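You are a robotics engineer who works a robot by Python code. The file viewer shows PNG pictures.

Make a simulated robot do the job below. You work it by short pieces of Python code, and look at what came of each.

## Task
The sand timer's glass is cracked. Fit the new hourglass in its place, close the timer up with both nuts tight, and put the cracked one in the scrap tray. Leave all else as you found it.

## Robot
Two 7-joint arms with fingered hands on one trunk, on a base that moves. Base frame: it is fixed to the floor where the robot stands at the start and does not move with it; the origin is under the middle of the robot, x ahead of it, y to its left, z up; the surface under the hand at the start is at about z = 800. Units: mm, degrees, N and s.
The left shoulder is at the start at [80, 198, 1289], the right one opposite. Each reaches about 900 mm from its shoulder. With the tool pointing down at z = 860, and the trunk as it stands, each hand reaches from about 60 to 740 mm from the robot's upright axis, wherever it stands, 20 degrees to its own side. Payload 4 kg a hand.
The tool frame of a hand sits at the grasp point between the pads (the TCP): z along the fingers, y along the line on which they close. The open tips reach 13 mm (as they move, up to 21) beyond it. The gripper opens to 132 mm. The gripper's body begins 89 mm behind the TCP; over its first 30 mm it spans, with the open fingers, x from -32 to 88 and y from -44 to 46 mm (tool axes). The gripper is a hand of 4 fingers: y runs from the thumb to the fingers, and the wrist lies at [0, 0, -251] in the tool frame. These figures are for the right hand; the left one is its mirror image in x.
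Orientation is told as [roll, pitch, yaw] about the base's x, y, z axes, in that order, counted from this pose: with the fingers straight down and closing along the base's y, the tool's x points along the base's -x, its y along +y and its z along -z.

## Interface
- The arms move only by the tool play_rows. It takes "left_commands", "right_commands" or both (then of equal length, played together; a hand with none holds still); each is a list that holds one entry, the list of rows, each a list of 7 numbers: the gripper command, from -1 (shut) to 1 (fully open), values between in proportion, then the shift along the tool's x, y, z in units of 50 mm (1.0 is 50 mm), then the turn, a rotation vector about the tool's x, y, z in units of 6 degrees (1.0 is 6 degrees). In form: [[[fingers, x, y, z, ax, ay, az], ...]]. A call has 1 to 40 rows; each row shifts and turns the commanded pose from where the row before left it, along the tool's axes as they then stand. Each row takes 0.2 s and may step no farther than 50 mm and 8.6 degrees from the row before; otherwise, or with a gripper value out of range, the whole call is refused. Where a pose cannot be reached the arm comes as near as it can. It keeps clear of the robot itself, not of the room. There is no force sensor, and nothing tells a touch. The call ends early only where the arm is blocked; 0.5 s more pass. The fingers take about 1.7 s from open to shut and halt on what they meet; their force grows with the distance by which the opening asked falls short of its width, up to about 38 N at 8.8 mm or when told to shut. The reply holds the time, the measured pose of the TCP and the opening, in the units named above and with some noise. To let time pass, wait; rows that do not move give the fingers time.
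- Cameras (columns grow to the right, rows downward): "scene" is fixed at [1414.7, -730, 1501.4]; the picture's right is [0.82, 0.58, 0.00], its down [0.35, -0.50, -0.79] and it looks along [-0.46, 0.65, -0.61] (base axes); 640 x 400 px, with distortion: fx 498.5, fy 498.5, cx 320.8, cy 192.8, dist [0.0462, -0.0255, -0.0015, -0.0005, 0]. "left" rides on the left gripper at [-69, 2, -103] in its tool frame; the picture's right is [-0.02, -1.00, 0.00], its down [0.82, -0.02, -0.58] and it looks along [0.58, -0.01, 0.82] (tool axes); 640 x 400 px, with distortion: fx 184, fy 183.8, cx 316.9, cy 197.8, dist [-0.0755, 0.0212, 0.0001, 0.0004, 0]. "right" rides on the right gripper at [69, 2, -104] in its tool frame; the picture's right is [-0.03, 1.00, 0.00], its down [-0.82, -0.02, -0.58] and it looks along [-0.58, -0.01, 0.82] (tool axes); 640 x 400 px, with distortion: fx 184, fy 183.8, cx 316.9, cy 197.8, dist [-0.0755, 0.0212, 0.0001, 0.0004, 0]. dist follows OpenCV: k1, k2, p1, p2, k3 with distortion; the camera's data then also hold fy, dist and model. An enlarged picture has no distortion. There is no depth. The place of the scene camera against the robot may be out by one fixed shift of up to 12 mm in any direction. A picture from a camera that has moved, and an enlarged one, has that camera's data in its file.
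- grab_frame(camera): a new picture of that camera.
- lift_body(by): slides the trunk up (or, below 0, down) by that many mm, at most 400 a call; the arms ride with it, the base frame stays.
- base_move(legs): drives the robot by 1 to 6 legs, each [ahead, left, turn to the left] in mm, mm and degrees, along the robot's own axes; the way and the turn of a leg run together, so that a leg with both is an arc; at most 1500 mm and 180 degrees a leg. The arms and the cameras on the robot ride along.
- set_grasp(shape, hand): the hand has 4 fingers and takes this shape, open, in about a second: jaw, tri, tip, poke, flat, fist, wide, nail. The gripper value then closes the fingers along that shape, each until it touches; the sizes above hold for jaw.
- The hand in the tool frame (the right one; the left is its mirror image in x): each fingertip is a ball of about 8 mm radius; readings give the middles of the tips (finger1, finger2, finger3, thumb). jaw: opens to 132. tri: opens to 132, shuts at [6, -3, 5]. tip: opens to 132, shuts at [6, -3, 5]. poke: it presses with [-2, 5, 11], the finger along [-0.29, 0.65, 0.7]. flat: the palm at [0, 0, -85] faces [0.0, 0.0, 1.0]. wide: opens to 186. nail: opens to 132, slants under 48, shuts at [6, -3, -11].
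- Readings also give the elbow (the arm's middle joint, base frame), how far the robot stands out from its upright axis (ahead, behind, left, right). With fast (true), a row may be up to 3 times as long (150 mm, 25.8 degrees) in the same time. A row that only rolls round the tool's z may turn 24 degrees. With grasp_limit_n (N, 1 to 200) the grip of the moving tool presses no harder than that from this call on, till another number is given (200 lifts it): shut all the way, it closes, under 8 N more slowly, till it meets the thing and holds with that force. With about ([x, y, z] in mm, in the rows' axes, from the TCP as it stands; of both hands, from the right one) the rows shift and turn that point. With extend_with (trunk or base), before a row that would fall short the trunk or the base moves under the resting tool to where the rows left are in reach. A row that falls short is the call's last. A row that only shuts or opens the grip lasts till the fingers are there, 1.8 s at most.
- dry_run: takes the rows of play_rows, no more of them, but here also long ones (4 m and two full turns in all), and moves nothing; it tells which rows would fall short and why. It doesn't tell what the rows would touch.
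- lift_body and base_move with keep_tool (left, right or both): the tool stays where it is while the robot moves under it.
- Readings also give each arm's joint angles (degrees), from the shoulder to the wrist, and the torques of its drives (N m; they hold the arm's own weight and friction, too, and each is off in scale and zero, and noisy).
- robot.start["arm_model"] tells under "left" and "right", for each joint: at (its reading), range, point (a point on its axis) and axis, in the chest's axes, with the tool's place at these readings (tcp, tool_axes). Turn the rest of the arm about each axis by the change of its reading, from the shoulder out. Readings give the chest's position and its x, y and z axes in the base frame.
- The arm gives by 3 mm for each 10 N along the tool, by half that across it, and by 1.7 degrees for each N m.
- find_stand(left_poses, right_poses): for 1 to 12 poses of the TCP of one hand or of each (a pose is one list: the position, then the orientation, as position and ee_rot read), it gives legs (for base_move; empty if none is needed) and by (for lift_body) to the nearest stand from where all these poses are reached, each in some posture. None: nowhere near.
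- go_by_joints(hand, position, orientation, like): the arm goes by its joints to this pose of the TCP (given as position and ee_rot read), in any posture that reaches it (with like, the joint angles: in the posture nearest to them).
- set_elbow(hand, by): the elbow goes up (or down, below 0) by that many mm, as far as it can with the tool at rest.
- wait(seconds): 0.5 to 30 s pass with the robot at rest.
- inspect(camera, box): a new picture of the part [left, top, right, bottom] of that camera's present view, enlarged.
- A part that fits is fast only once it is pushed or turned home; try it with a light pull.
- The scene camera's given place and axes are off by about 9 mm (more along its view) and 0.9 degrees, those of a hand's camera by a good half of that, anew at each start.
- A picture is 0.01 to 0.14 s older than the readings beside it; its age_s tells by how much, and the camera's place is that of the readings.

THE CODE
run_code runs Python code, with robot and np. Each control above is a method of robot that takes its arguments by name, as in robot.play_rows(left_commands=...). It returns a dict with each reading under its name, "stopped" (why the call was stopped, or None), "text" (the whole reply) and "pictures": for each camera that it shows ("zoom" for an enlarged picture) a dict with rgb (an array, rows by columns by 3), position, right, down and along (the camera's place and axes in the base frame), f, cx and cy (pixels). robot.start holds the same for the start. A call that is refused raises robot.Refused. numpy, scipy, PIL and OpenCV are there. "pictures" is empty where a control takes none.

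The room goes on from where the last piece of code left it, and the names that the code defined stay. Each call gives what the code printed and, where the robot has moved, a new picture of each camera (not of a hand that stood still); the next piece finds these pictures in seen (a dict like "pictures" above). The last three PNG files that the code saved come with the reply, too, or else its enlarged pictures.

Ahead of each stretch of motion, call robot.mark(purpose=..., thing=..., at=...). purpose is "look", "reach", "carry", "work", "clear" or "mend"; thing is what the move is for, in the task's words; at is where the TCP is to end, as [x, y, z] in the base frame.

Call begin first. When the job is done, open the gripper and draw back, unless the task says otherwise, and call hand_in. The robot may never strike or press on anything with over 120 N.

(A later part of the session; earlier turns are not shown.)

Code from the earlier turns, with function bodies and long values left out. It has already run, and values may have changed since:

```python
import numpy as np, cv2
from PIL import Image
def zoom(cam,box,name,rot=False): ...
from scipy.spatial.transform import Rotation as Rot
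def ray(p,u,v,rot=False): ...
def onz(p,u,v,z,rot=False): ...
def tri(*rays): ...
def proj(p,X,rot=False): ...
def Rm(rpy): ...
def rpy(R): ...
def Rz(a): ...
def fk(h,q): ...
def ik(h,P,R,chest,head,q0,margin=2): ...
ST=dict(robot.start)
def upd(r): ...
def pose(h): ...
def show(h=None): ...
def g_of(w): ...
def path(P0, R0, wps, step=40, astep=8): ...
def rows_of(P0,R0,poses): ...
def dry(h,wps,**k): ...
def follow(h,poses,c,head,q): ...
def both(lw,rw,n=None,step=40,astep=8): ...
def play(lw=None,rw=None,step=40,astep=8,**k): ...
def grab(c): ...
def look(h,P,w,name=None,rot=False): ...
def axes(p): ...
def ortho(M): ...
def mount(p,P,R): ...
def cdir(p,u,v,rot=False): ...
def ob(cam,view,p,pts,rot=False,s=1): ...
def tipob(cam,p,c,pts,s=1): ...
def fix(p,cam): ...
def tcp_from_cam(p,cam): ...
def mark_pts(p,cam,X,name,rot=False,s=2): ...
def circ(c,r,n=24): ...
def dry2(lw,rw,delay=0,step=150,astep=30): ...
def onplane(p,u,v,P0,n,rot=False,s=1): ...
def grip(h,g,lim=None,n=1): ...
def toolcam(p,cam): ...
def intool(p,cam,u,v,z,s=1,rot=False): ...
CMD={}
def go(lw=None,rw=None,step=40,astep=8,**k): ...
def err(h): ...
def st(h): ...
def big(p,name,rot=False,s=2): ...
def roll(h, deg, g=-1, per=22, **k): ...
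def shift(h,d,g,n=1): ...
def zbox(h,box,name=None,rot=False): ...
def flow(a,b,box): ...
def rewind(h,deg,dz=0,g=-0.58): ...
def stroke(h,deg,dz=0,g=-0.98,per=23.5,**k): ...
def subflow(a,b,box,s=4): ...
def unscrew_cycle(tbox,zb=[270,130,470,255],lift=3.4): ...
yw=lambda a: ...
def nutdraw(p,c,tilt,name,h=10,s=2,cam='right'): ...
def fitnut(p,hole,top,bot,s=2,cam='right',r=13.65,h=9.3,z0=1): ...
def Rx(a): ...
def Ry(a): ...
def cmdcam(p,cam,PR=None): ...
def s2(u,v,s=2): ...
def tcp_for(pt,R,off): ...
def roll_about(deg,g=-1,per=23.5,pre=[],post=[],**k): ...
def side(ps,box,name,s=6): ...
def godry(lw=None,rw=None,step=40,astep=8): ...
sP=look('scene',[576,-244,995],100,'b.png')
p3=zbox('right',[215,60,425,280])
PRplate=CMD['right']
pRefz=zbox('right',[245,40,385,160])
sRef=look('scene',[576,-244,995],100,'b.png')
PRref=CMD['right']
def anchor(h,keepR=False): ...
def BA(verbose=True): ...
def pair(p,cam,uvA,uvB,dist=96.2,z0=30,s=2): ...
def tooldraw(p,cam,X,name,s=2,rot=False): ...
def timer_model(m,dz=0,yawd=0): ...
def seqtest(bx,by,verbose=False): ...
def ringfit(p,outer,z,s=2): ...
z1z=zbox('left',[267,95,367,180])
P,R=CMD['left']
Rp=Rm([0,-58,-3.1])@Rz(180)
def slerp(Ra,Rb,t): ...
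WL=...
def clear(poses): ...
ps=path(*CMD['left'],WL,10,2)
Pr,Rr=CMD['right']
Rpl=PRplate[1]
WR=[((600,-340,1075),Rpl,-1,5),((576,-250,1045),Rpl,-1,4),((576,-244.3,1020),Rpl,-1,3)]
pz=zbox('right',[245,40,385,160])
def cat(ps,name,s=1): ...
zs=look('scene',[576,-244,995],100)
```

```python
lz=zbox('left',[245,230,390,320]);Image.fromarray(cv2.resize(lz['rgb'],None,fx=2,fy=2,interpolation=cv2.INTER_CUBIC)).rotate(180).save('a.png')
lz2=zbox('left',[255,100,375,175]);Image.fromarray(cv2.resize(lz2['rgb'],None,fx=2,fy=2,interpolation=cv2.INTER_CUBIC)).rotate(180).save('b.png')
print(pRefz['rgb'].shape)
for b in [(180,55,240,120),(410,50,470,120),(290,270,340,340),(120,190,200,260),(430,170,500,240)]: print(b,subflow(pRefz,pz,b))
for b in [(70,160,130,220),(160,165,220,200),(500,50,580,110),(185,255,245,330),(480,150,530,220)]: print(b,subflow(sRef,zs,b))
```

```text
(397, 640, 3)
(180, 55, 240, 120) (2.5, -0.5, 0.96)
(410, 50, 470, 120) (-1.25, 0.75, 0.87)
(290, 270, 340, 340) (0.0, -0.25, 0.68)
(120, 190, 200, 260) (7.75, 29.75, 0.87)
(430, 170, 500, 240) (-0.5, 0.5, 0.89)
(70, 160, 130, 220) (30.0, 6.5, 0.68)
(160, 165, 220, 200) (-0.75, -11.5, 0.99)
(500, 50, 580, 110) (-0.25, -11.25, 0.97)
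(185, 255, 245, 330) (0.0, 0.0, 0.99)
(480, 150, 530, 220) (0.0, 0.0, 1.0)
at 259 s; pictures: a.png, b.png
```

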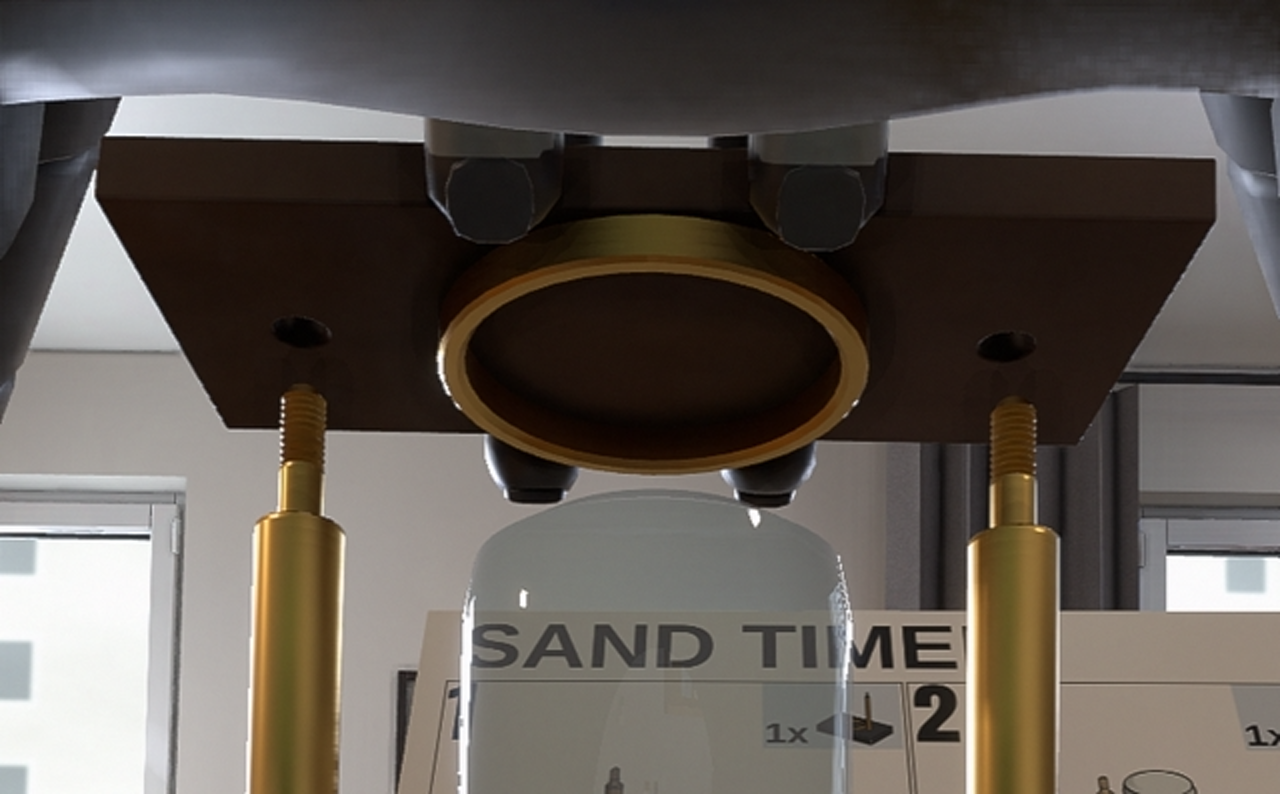

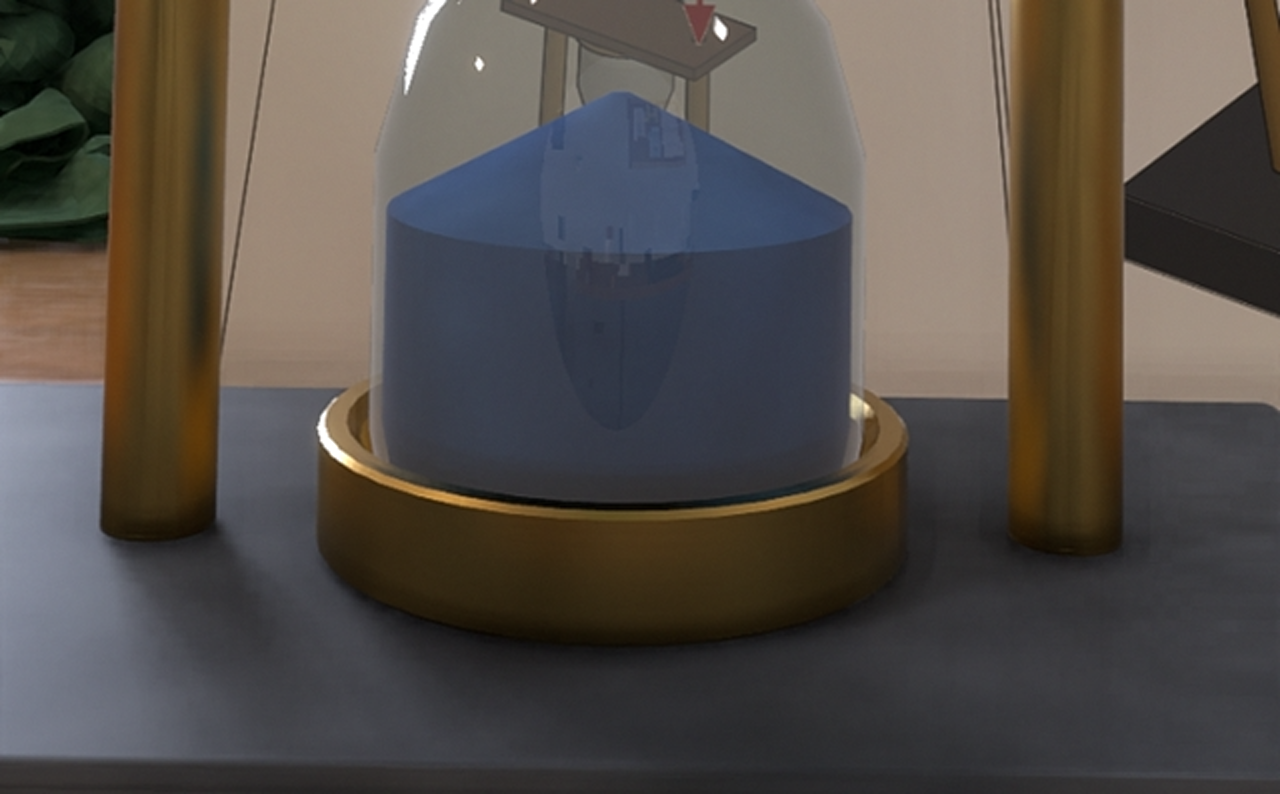

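```python
c=np.array([576,-244,1018.]);J=np.array([(proj(zs,c+e)[0]-proj(zs,c)[0]) for e in np.eye(3)]).T;print(J)
for dy in(0,0.3,0.65):
    print(dy,np.linalg.solve(J[:,[0,2]],np.array([-0.5,-11.4])-J[:,1]*dy))
# hand camera: base corners
tc=toolcam(pz,'right')
for nm,p in(('ref',pRefz),('now',pz)):
    pass
for uv,f in(((188,78),(2.5,-.5)),((457,65),(-1.25,.75))):
    a=intool(pRefz,'right',*uv,1016.3-831.5);b=intool(pz,'right',uv[0]+f[0],uv[1]+f[1],1016.3-831.5+3.2);print(a,b,b-a)
```

```text
[[ 2.03  2.71 -0.8 ]
 [ 0.91 -1.28 -2.86]]
0 [1.51 4.47]
0.3 [1.   4.17]
0.65 [0.39 3.82]
[ 89.47 -53.51 184.8 ] [ 89.75 -53.09 188.  ] [0.28 0.41 3.2 ]
[ 89.64  54.26 184.8 ] [ 89.58  54.35 188.  ] [-0.06  0.09  3.2 ]
at 259 s; pictures: none, as the robot has not moved
```

```python
robot.mark(purpose='carry',thing='top plate of the timer',at=[576,-244,992])
P,R=CMD['right'];print(ST['right_joint torques'])
go(rw=[(P+[-0.5,-0.5,-5],R,-1,1),(P+[-0.5,-0.5,-16],R,-1,4)])
print(pose('right')[0],ST['right_ee_rot'],ST['right_opening'],ST['right_joint torques'])
def lzoom(box,name):
    z=zbox('left',box);Image.fromarray(cv2.resize(z['rgb'],None,fx=2,fy=2,interpolation=cv2.INTER_CUBIC)).rotate(180).save(name);return z
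lz=lzoom([245,230,390,320],'a.png')
pz=zbox('right',[245,40,385,160]);big(pz,'b.png')
```

```text
[0.5, 10.23, 12.78, 5.36, 0.13, -0.1, -0.07]
[ 576.6 -244.7 1005. ] [0.0, 0.1, 87.3] 52.3 [0.39, 9.95, 12.66, 5.76, 0.21, -0.12, -0.01]
at 261 s; pictures: scene, right, a.png, b.png
```

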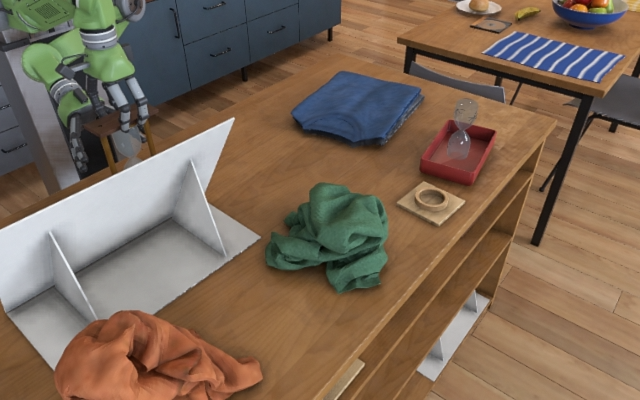

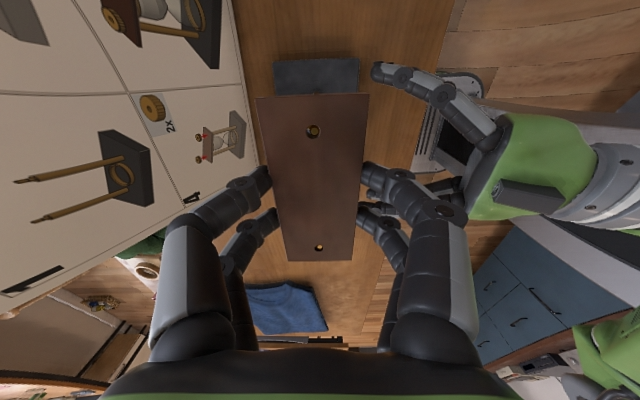

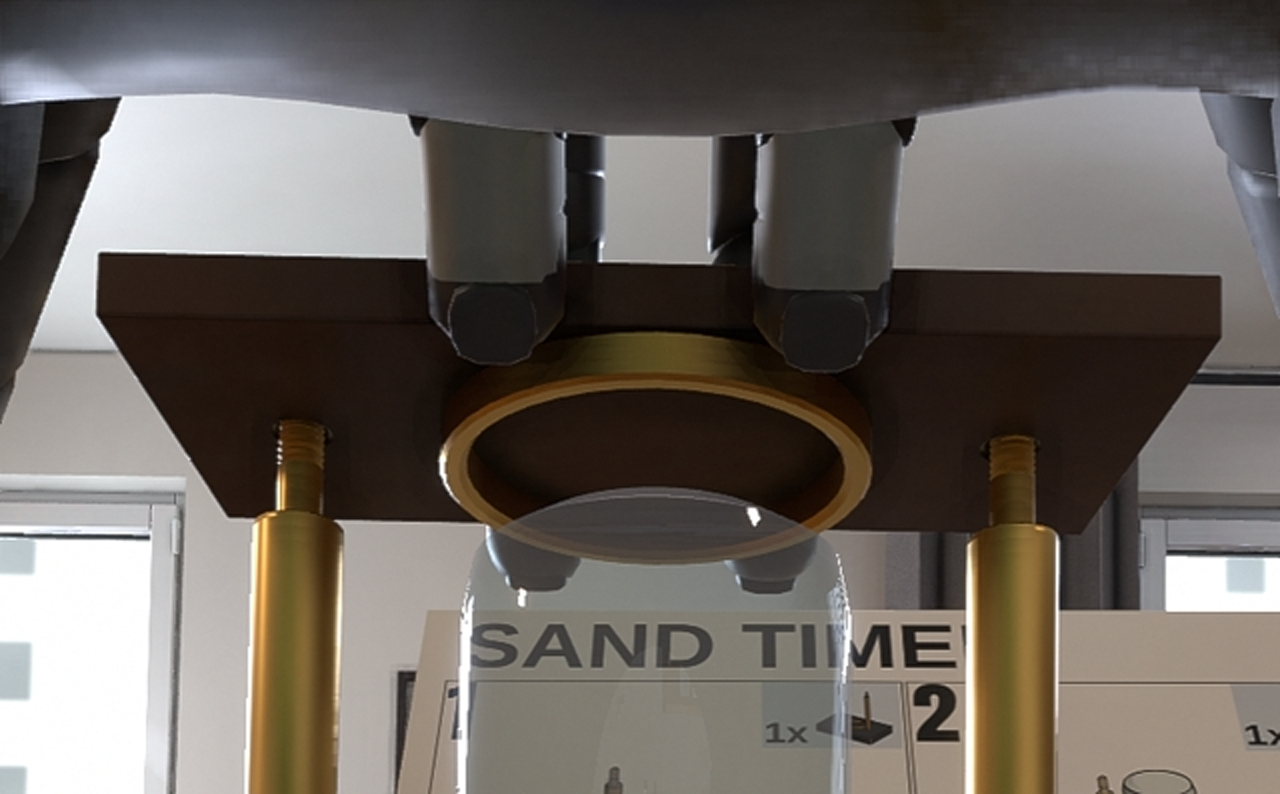

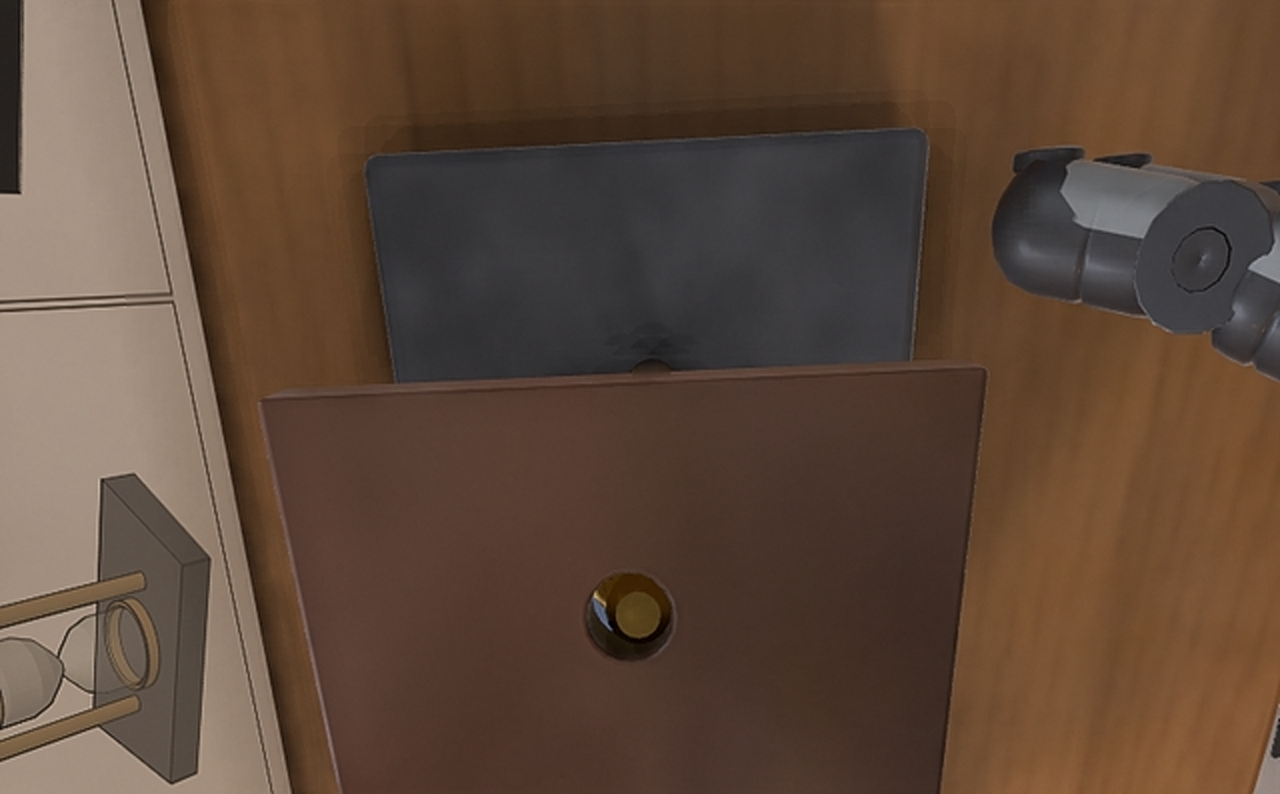

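```python
P,R=CMD['right']
go(rw=[(P+[-0.8,-0.1,-3],R,-1,1),(P+[-0.8,-0.1,-12.3],R,-1,4)])
print(pose('right')[0],ST['right_ee_rot'],ST['right_opening'],ST['right_joint torques'])
lz=lzoom([245,220,390,310],'a.png')
pz=zbox('right',[215,60,425,280]);cat([p3,pz],'b.png',1.2)
zs=look('scene',[576,-244,995],100);cat([sP,zs],'c.png',1.2)
```

```text
[ 576.4 -244.3  991.3] [0.0, 0.1, 87.2] 52.3 [0.01, 10.19, 11.68, 5.08, 0.27, 0.1, -0.13]
at 262 s; pictures: scene, right, a.png, b.png, c.png
```

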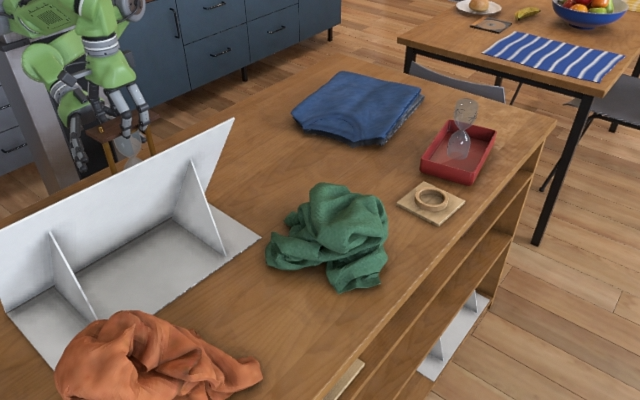

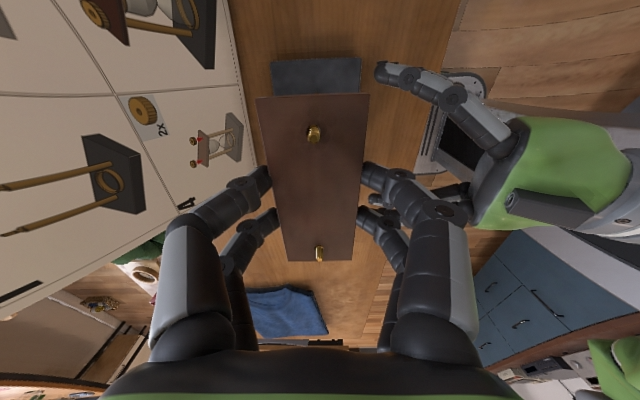

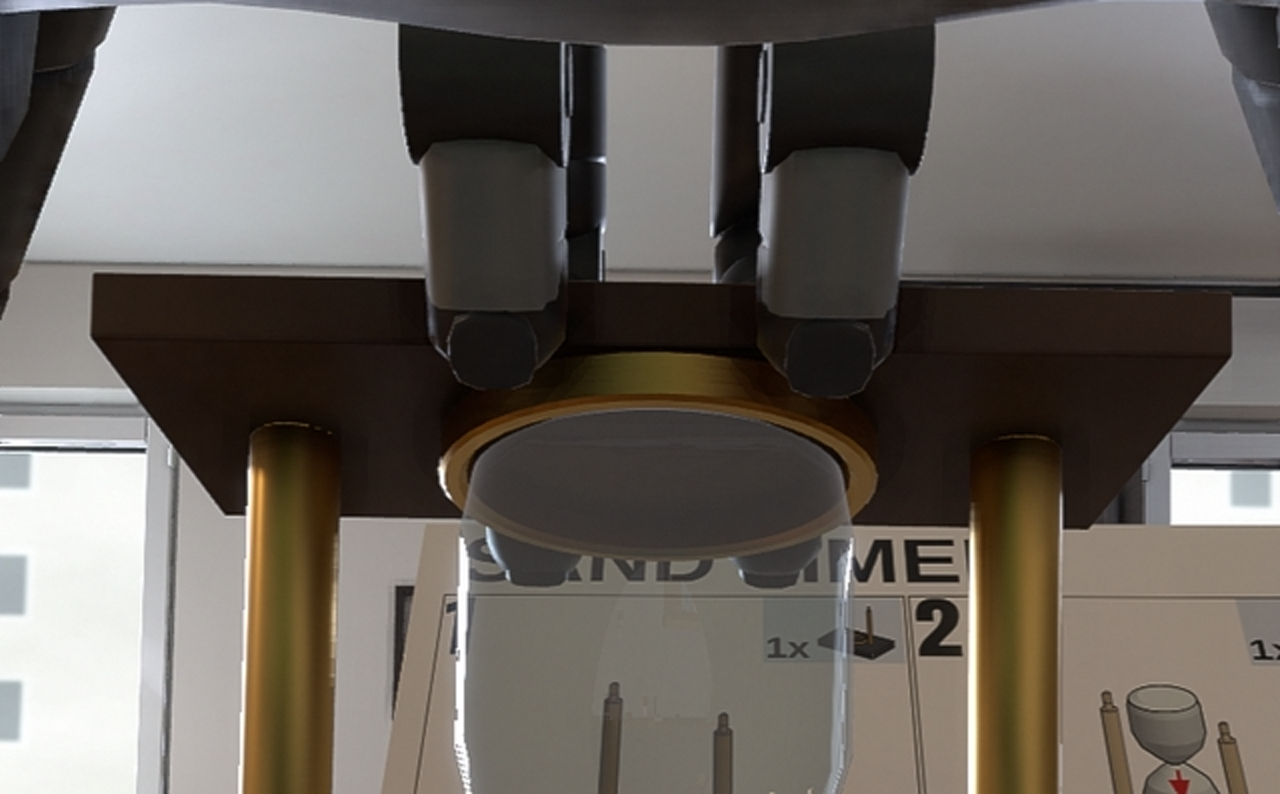

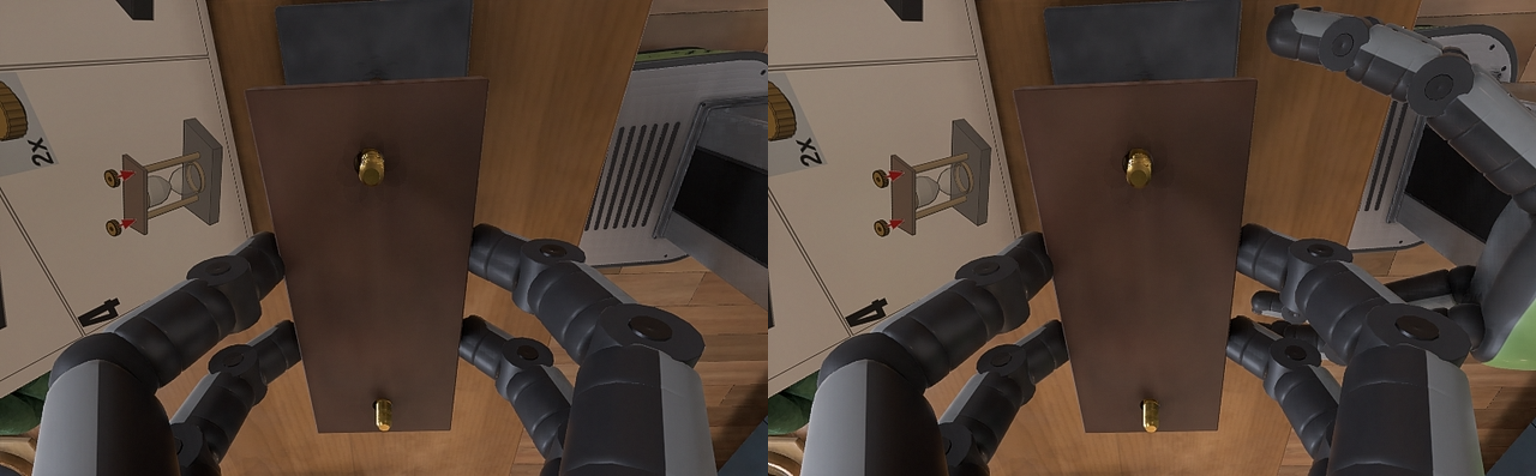

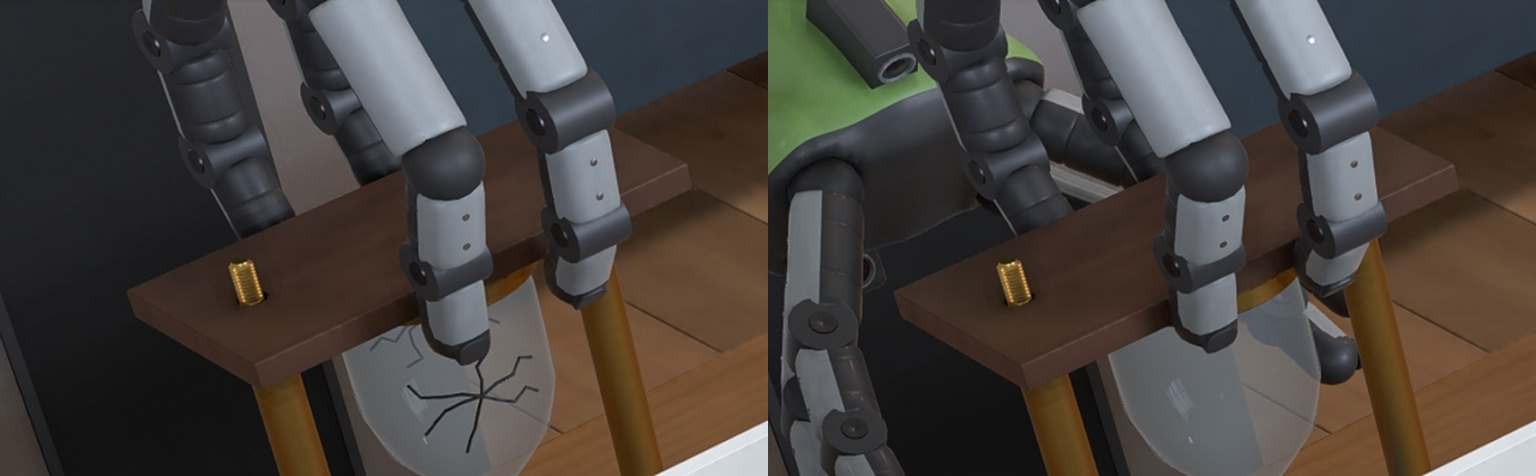

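```python
print(CMD['right'],ST["right joints allow a turn about the tool's z of"],ST['right_joint angles'])
cp=cmdcam(pz,'right')
for nm,uv in(('B',((1138-768)/1.2,175/1.2)),('A',((1151-768)/1.2,426/1.2))): print(nm,onz(cp,*uv,1003.4))
H,Wd=lz2['rgb'].shape[:2]
cl=cmdcam(lz2,'left')
for uv in((158,527),(1065,540)): print(onz(cl,Wd-1-uv[0]/2,H-1-uv[1]/2,831.5))
print(CMD['left'][0])
P,R=CMD['right']
def nutpath(nut,yaw,hz):
    Rn=yw(yaw);T=tcp_for([nut[0],nut[1],hz],Rn,[18,0,0])
    return T,Rn
for yaw in(150,170,185):
    T,Rn=nutpath((565,-440.5),yaw,850)
    WR=[(P+[0,0,38],R,g_of(76),2),((565,-370,1030),slerp(R,Rn,.45),g_of(50)),(T+[0,10,110],slerp(R,Rn,.8),g_of(38)),(T,Rn,g_of(38)),(T-[0,0,35],Rn,g_of(38))]
    WL=[((583,-242.8,897),Rp,1,5)]
    godry(lw=WL,rw=WR)
    q,e=ik('right',T,Rn,np.array(ST['chest position']),0,np.array(ST['right_joint angles'])+[0,0,0,0,0,0,87-yaw]);print(q.round(),e)
```

```text
(array([ 574.7, -244.9,  991.7]), array([[-0.05, -1.  ,  0.  ],
       [-1.  ,  0.05,  0.  ],
       [ 0.  ,  0.  , -1.  ]])) [80.0, -130.0] [-1.5, -19.3, 75.5, 55.3, 121.9, 145.2, -54.0]
B [ 572.26 -292.83 1003.4 ]
A [ 576.51 -197.87 1003.4 ]
[ 591.09 -194.83  831.5 ]
[ 586.18 -296.56  831.5 ]
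[ 505. -241.  908.]
13 ok
[  26.  -11.   53.   50.  143.  113. -123.] 0.0018026613644396034
15 ok
[  26.  -11.   53.   49.  143.  113. -144.] 0.0018145557735797838
17 ok
[  27.  -10.   53.   49.  143.  113. -159.] 0.0018375327292509244
at 262 s; pictures: scene
```

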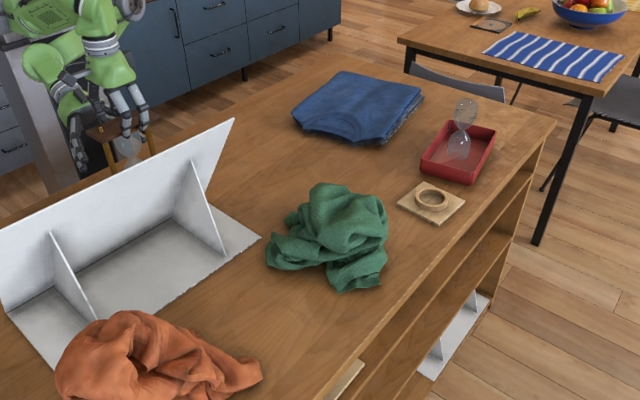

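```python
robot.mark(purpose='clear',thing='top plate of the timer',at=[575,-245,1030])
grip('right',g_of(72))
P,R=CMD['right']
T,Rn=nutpath((564,-441.5),180,850)
robot.mark(purpose='reach',thing='first nut',at=[546,-441,815])
WR=[(P+[0,0,38],R,g_of(72),2),((565,-370,1030),slerp(R,Rn,.45),g_of(50)),(T+[0,10,110],slerp(R,Rn,.8),g_of(38)),(T,Rn,g_of(38))]
WL=[(CMD['left'][0],Rp,1,2),((584,-245,900),Rp,1,6)]
go(lw=WL,rw=WR)
print(pose('left')[0],pose('right')[0],ST['right_ee_rot'],ST['right_opening'],ST['right_joint angles'],ST['chest position'])
pn=zbox('right',[250,90,390,220]);nutdraw(pn,[18,0,36.5],[0,0,0],'a.png',h=9.3)
big(grab('left'),'l.png')
```

```text
[ 584.2 -246.8  899.1] [ 547.4 -443.   849.4] [-0.1, -0.1, -180.0] 37.6 [26.9, -14.0, 66.1, 36.1, 146.0, 107.0, -151.3] [97.3, -55.2, 1386.1]
at 267 s; pictures: scene, right, left, a.png, l.png
```

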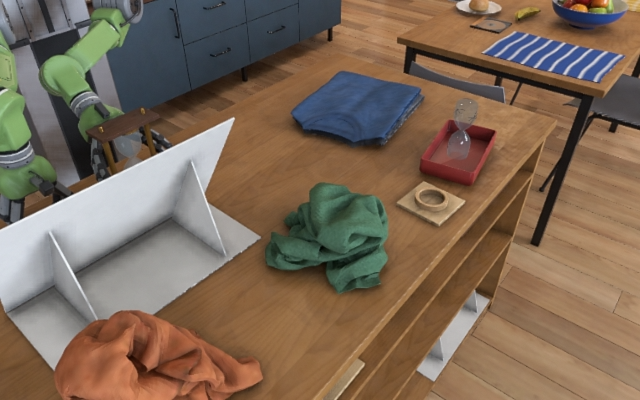

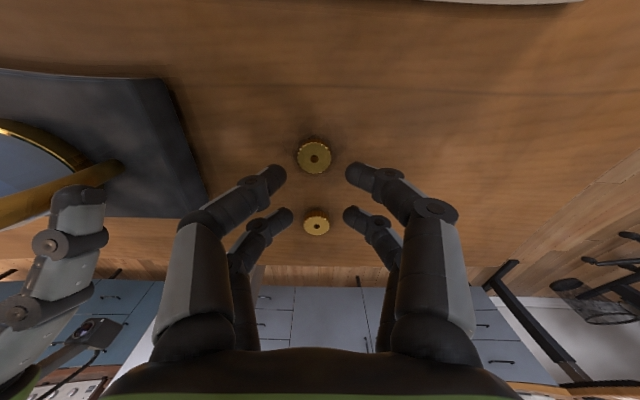

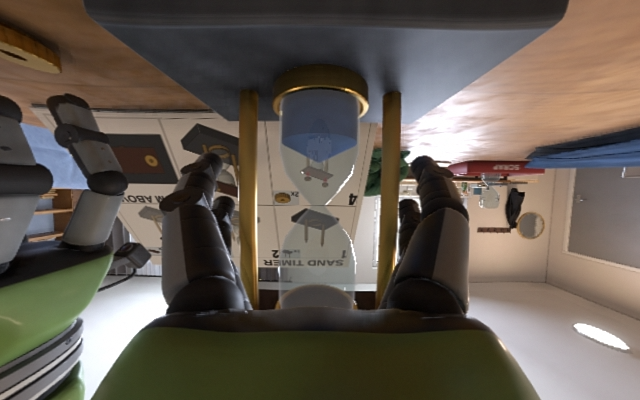

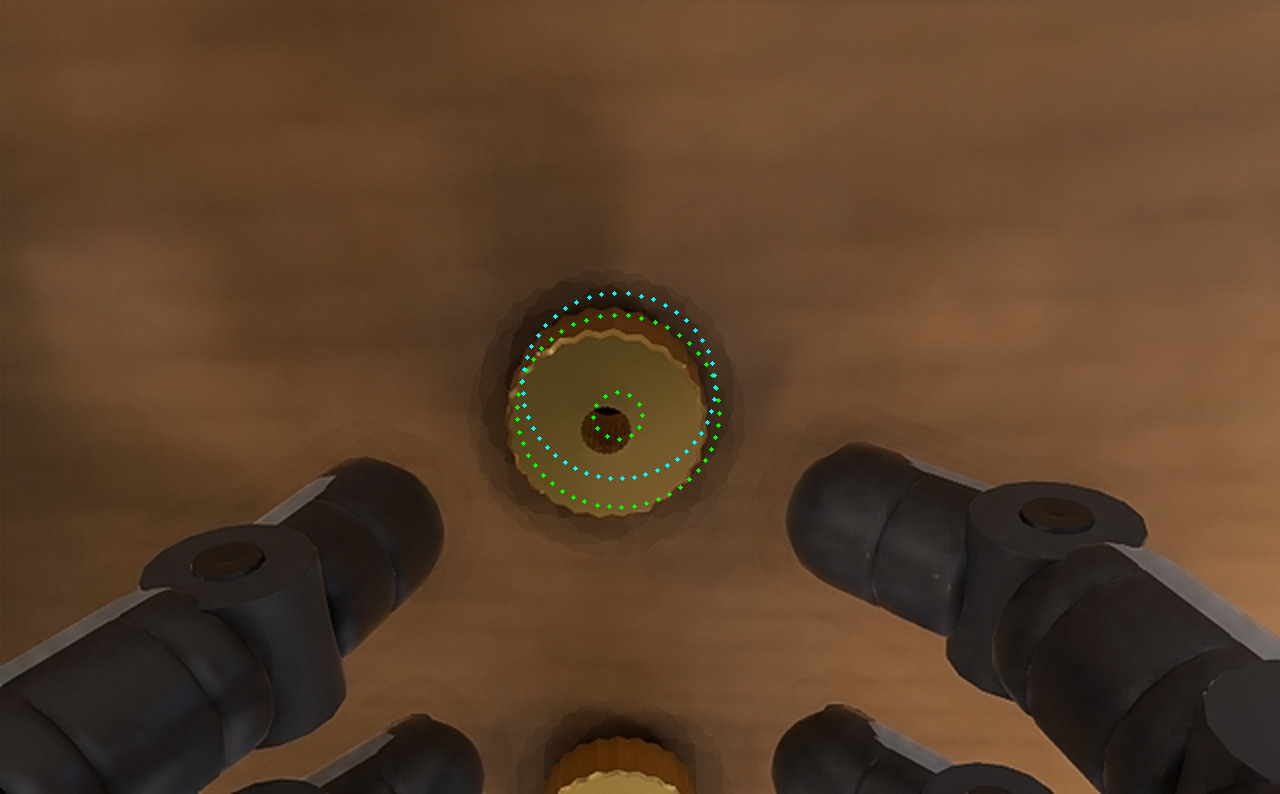

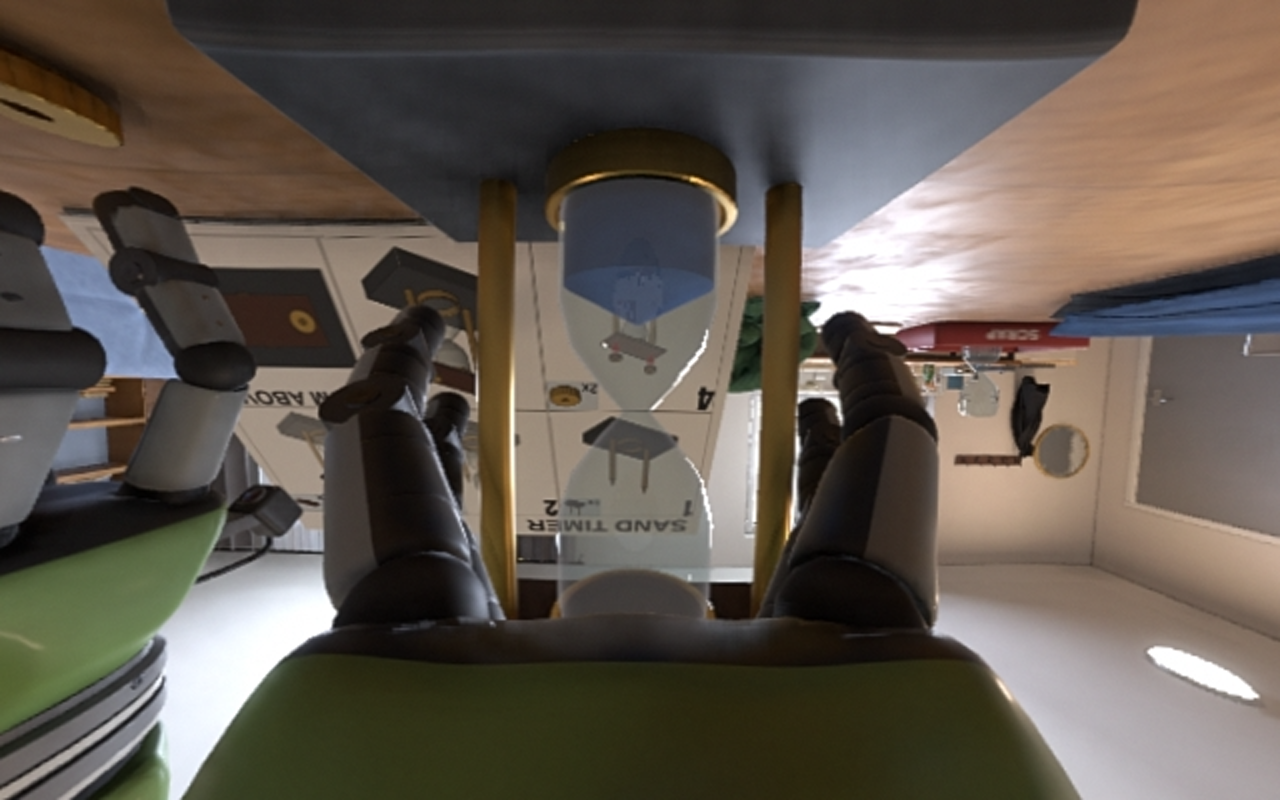

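```python
x,e=fitnut(pn,(606,430),[(507,425),(707,420),(607,517),(607,330),(535,357),(680,355),(680,490),(537,492)],[(607,308),(545,330),(672,328)],z0=37);print(x,e)
print(intool(pn,'right',606,430,36.5,2))
pl=grab('left')
for uv in((498,186),(784,189)): print(onz(cmdcam(pl,'left'),*s2(*uv),832.5))
print(CMD['left'][0],CMD['right'][0])
```

```text
[16.13 -1.56 36.52 -0.54  0.52] 0.4742598883307796
[16.05 -1.68 36.5 ]
[ 577.   -292.47  832.5 ]
[ 581.09 -194.29  832.5 ]
[ 584. -245.  900.] [ 546.  -441.5  850. ]
at 267 s; pictures: none, as the robot has not moved
```

```python
P,R=CMD['right']
go(lw=[(CMD['left'][0]+[0,1.8,0],Rp,1,2)],rw=[(P+R@[-1.9,-1.6,22],R,g_of(38),2),(P+R@[-1.9,-1.6,34.8],R,g_of(38),3)])
print(pose('left')[0],pose('right')[0],ST['right_ee_rot'],ST['right_opening'],ST['right_joint torques'])
pn=zbox('right',[265,140,375,215]);nutdraw(pn,[18,0,1.7],[0,0,0],'a.png',h=9.3)
lz=lzoom([30,40,190,140],'b.png')
```

```text
[ 585.3 -245.1  899. ] [ 544.5 -440.1  814.7] [0.0, 0.0, -180.0] 37.6 [0.76, 10.89, 12.17, 5.88, 0.24, -0.07, -0.07]
at 268 s; pictures: scene, right, a.png, b.png
```

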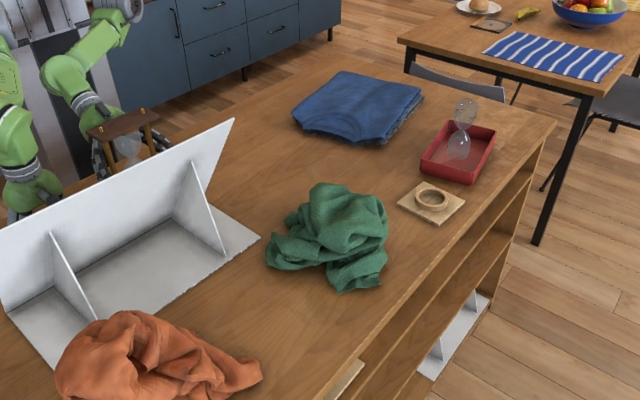

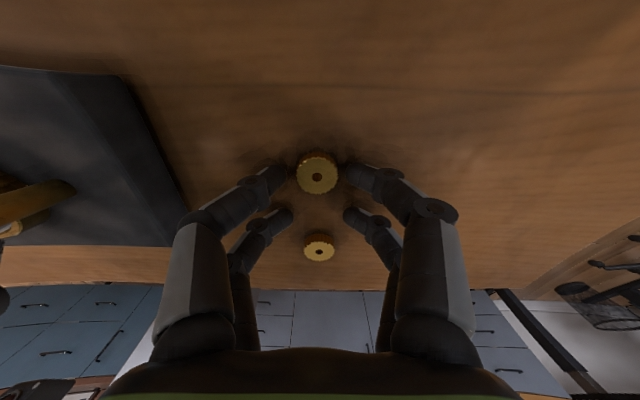

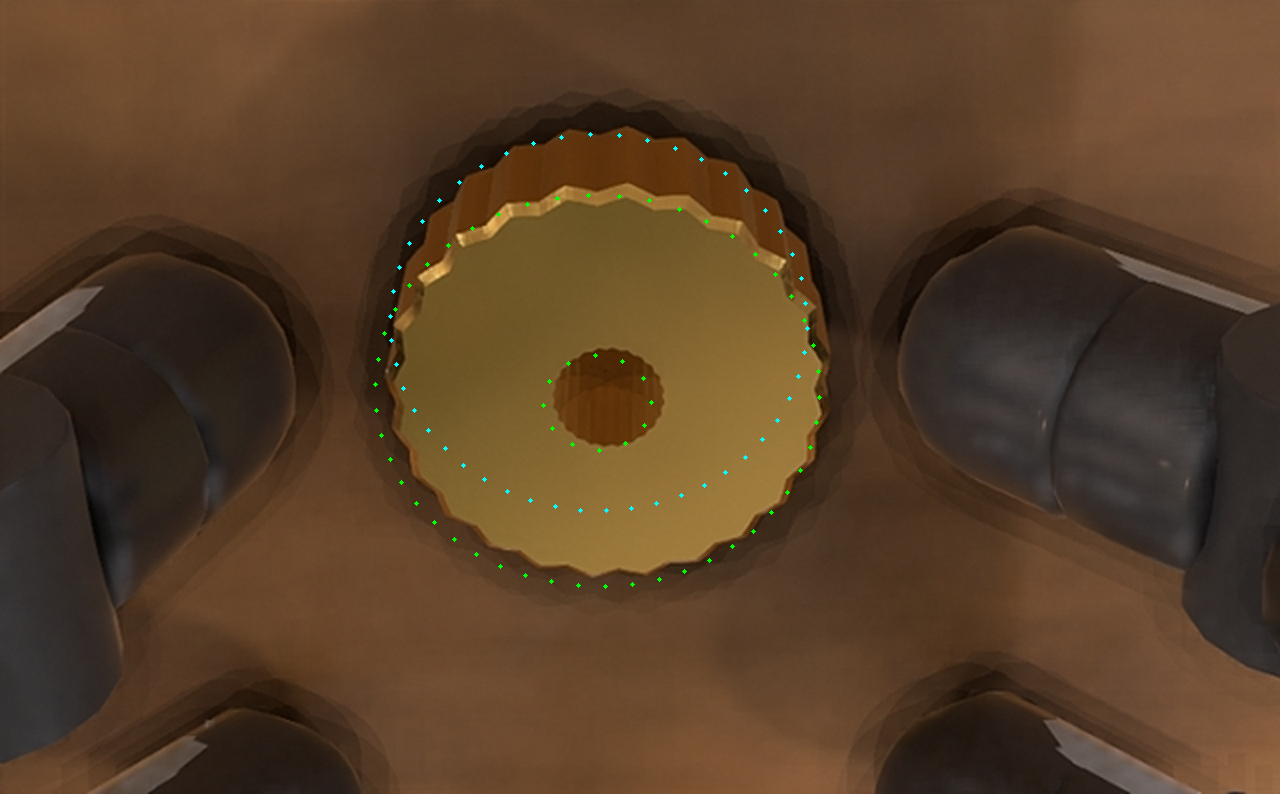

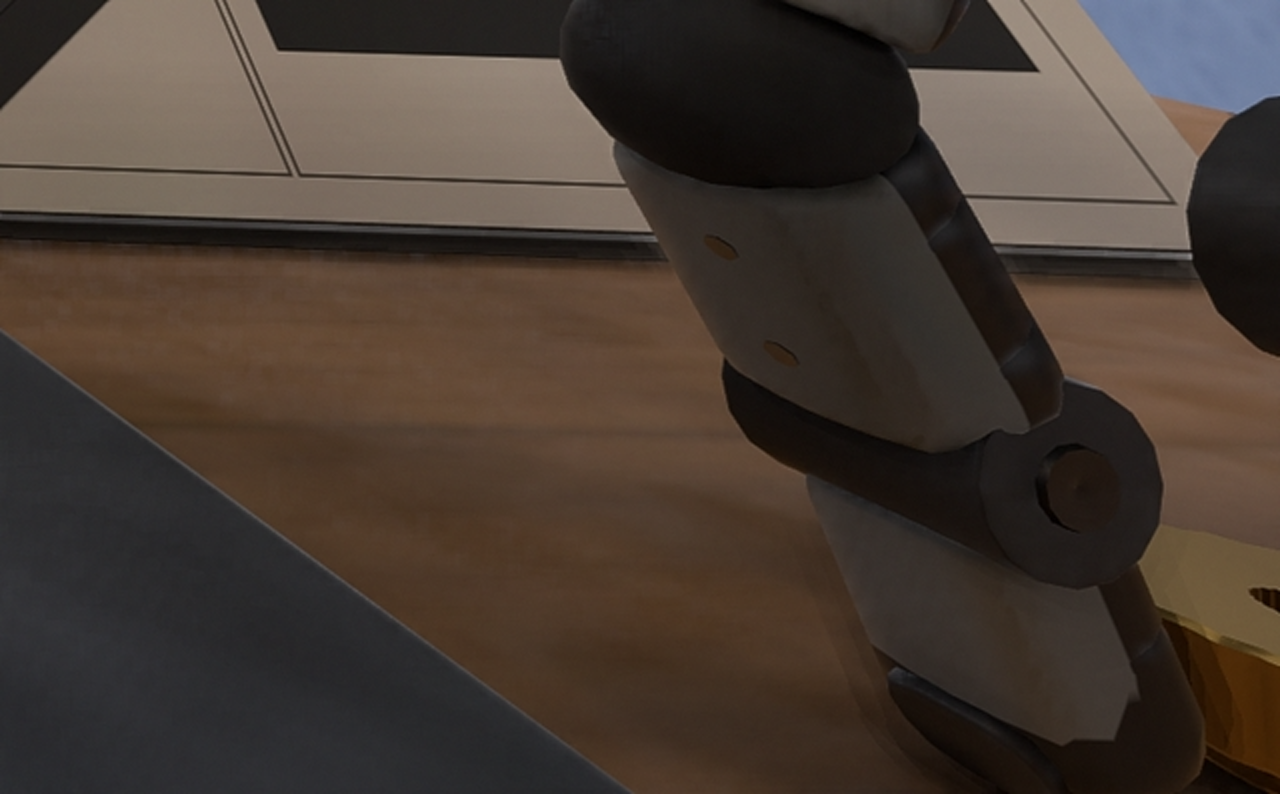

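```python
P,R=CMD['right']
go(rw=[(P+R@[0.4,0.4,0.2],R,g_of(38),1)])
grip('right',-1,16,n=5)
print(ST['right_opening'],ST['right_fingertips'])
robot.mark(purpose='carry',thing='first nut',at=[560,-197,1012])
shift('right',[0,0,10],-1,2)
print(pose('right')[0],ST['right_opening'],ST['right_fingertips'],ST['right_joint torques'])
pn=zbox('right',[265,140,375,215]);nutdraw(pn,[18,0,1.5],[0,0,0],'a.png',h=9.3)
```

```text
16.3 [[17.7, 22.9, 4.9], [-18.0, 8.4, 4.6], [-18.1, -5.8, 6.2], [18.0, -19.4, 4.9]]
[ 545.2 -439.3  825.1] 14.1 [[18.2, 20.1, 4.8], [-18.2, 7.2, 4.6], [-18.0, -3.1, 5.3], [17.6, -17.4, 3.5]] [0.31, 11.25, 12.17, 5.33, 0.12, 0.1, -0.07]
at 271 s; pictures: scene, right, a.png
```

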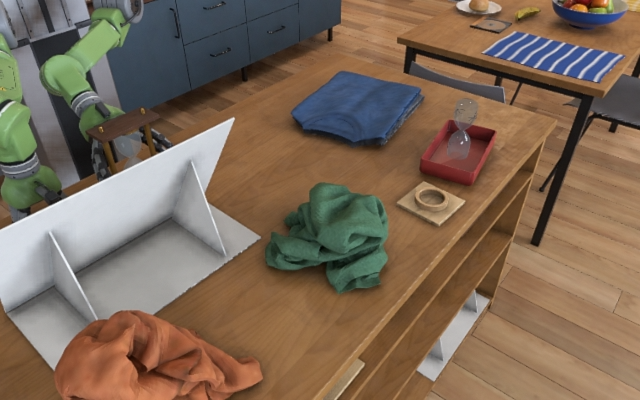

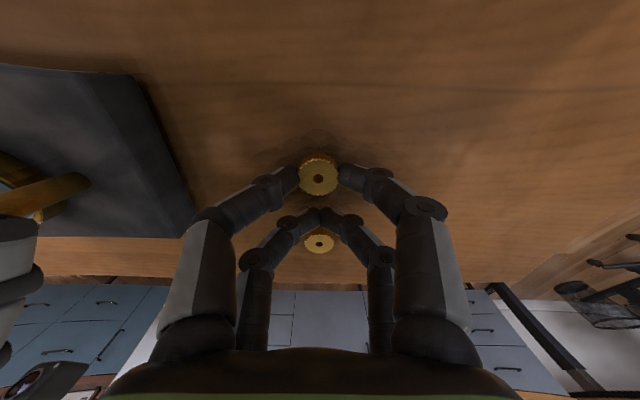

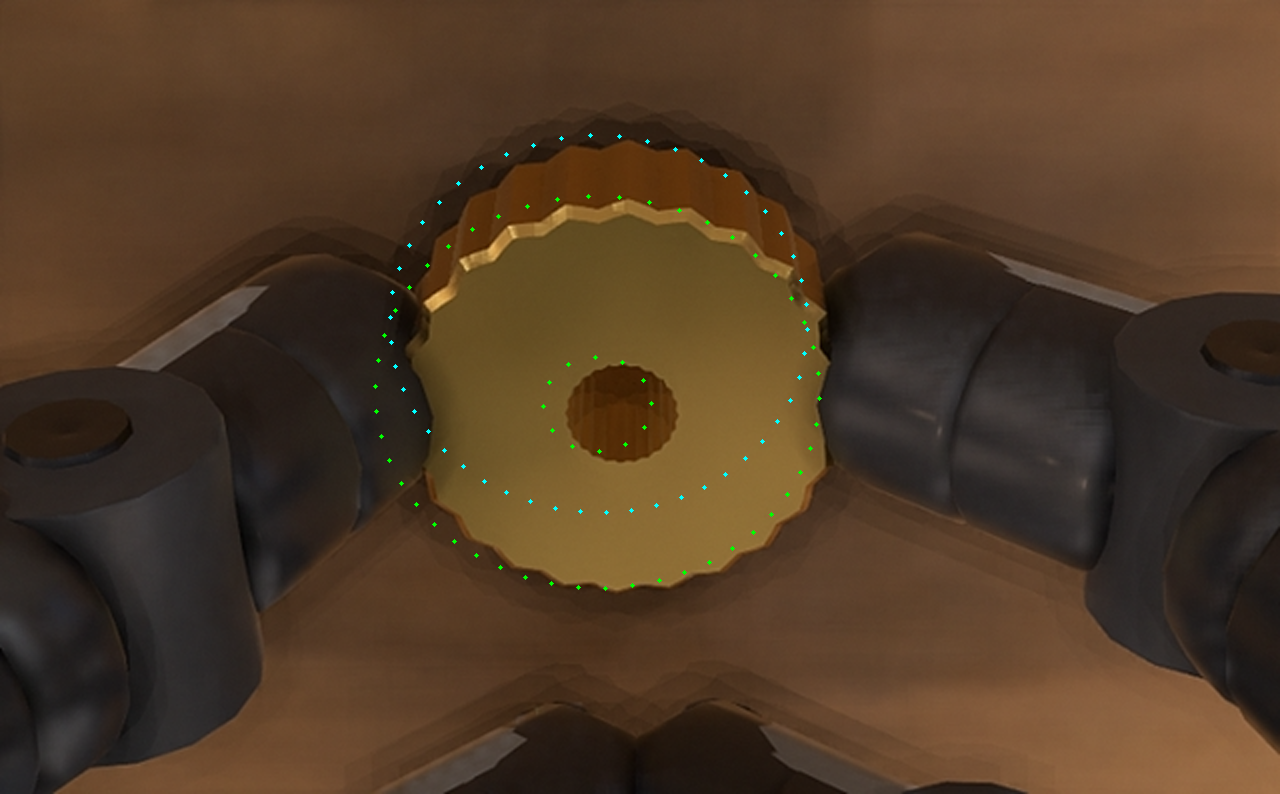

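```python
P,R=CMD['right']
T=tcp_for([577.5,-197,1028],R,[17.4,1.5,0])
WR=[(P+[2,5,40],R,-1,2),((549,-425,960),R,-1),((554,-385,1028),R,-1),((558,-300,1038),R,-1),(T+[0,-15,6],R,-1),(T,R,-1,2)]
if godry(rw=WR,step=35):
    go(rw=WR,step=35,grasp_limit_n=13)
print(pose('right')[0],ST['right_ee_rot'],ST['right_opening'],ST['right_fingertips'],ST['right_joint angles'],ST['chest position'],pose('left')[0])
pn=zbox('right',[265,120,375,215]);nutdraw(pn,[17.4,1.5,1.5],[0,0,0],'a.png',h=9.3)
zs=look('scene',[578,-205,1012],80);big(zs,'b.png')
```

```text
16 ok
[ 560.5 -195.9 1027.7] [0.0, -0.1, -180.1] 14.3 [[18.2, 20.1, 4.8], [-18.2, 7.2, 4.6], [-18.0, -3.1, 5.3], [17.3, -17.3, 4.4]] [-8.8, -24.6, 87.4, 51.8, 116.2, 152.3, -145.2] [96.0, -54.9, 1383.3] [ 585.3 -244.8  899. ]
at 275 s; pictures: scene, right, a.png, b.png
```

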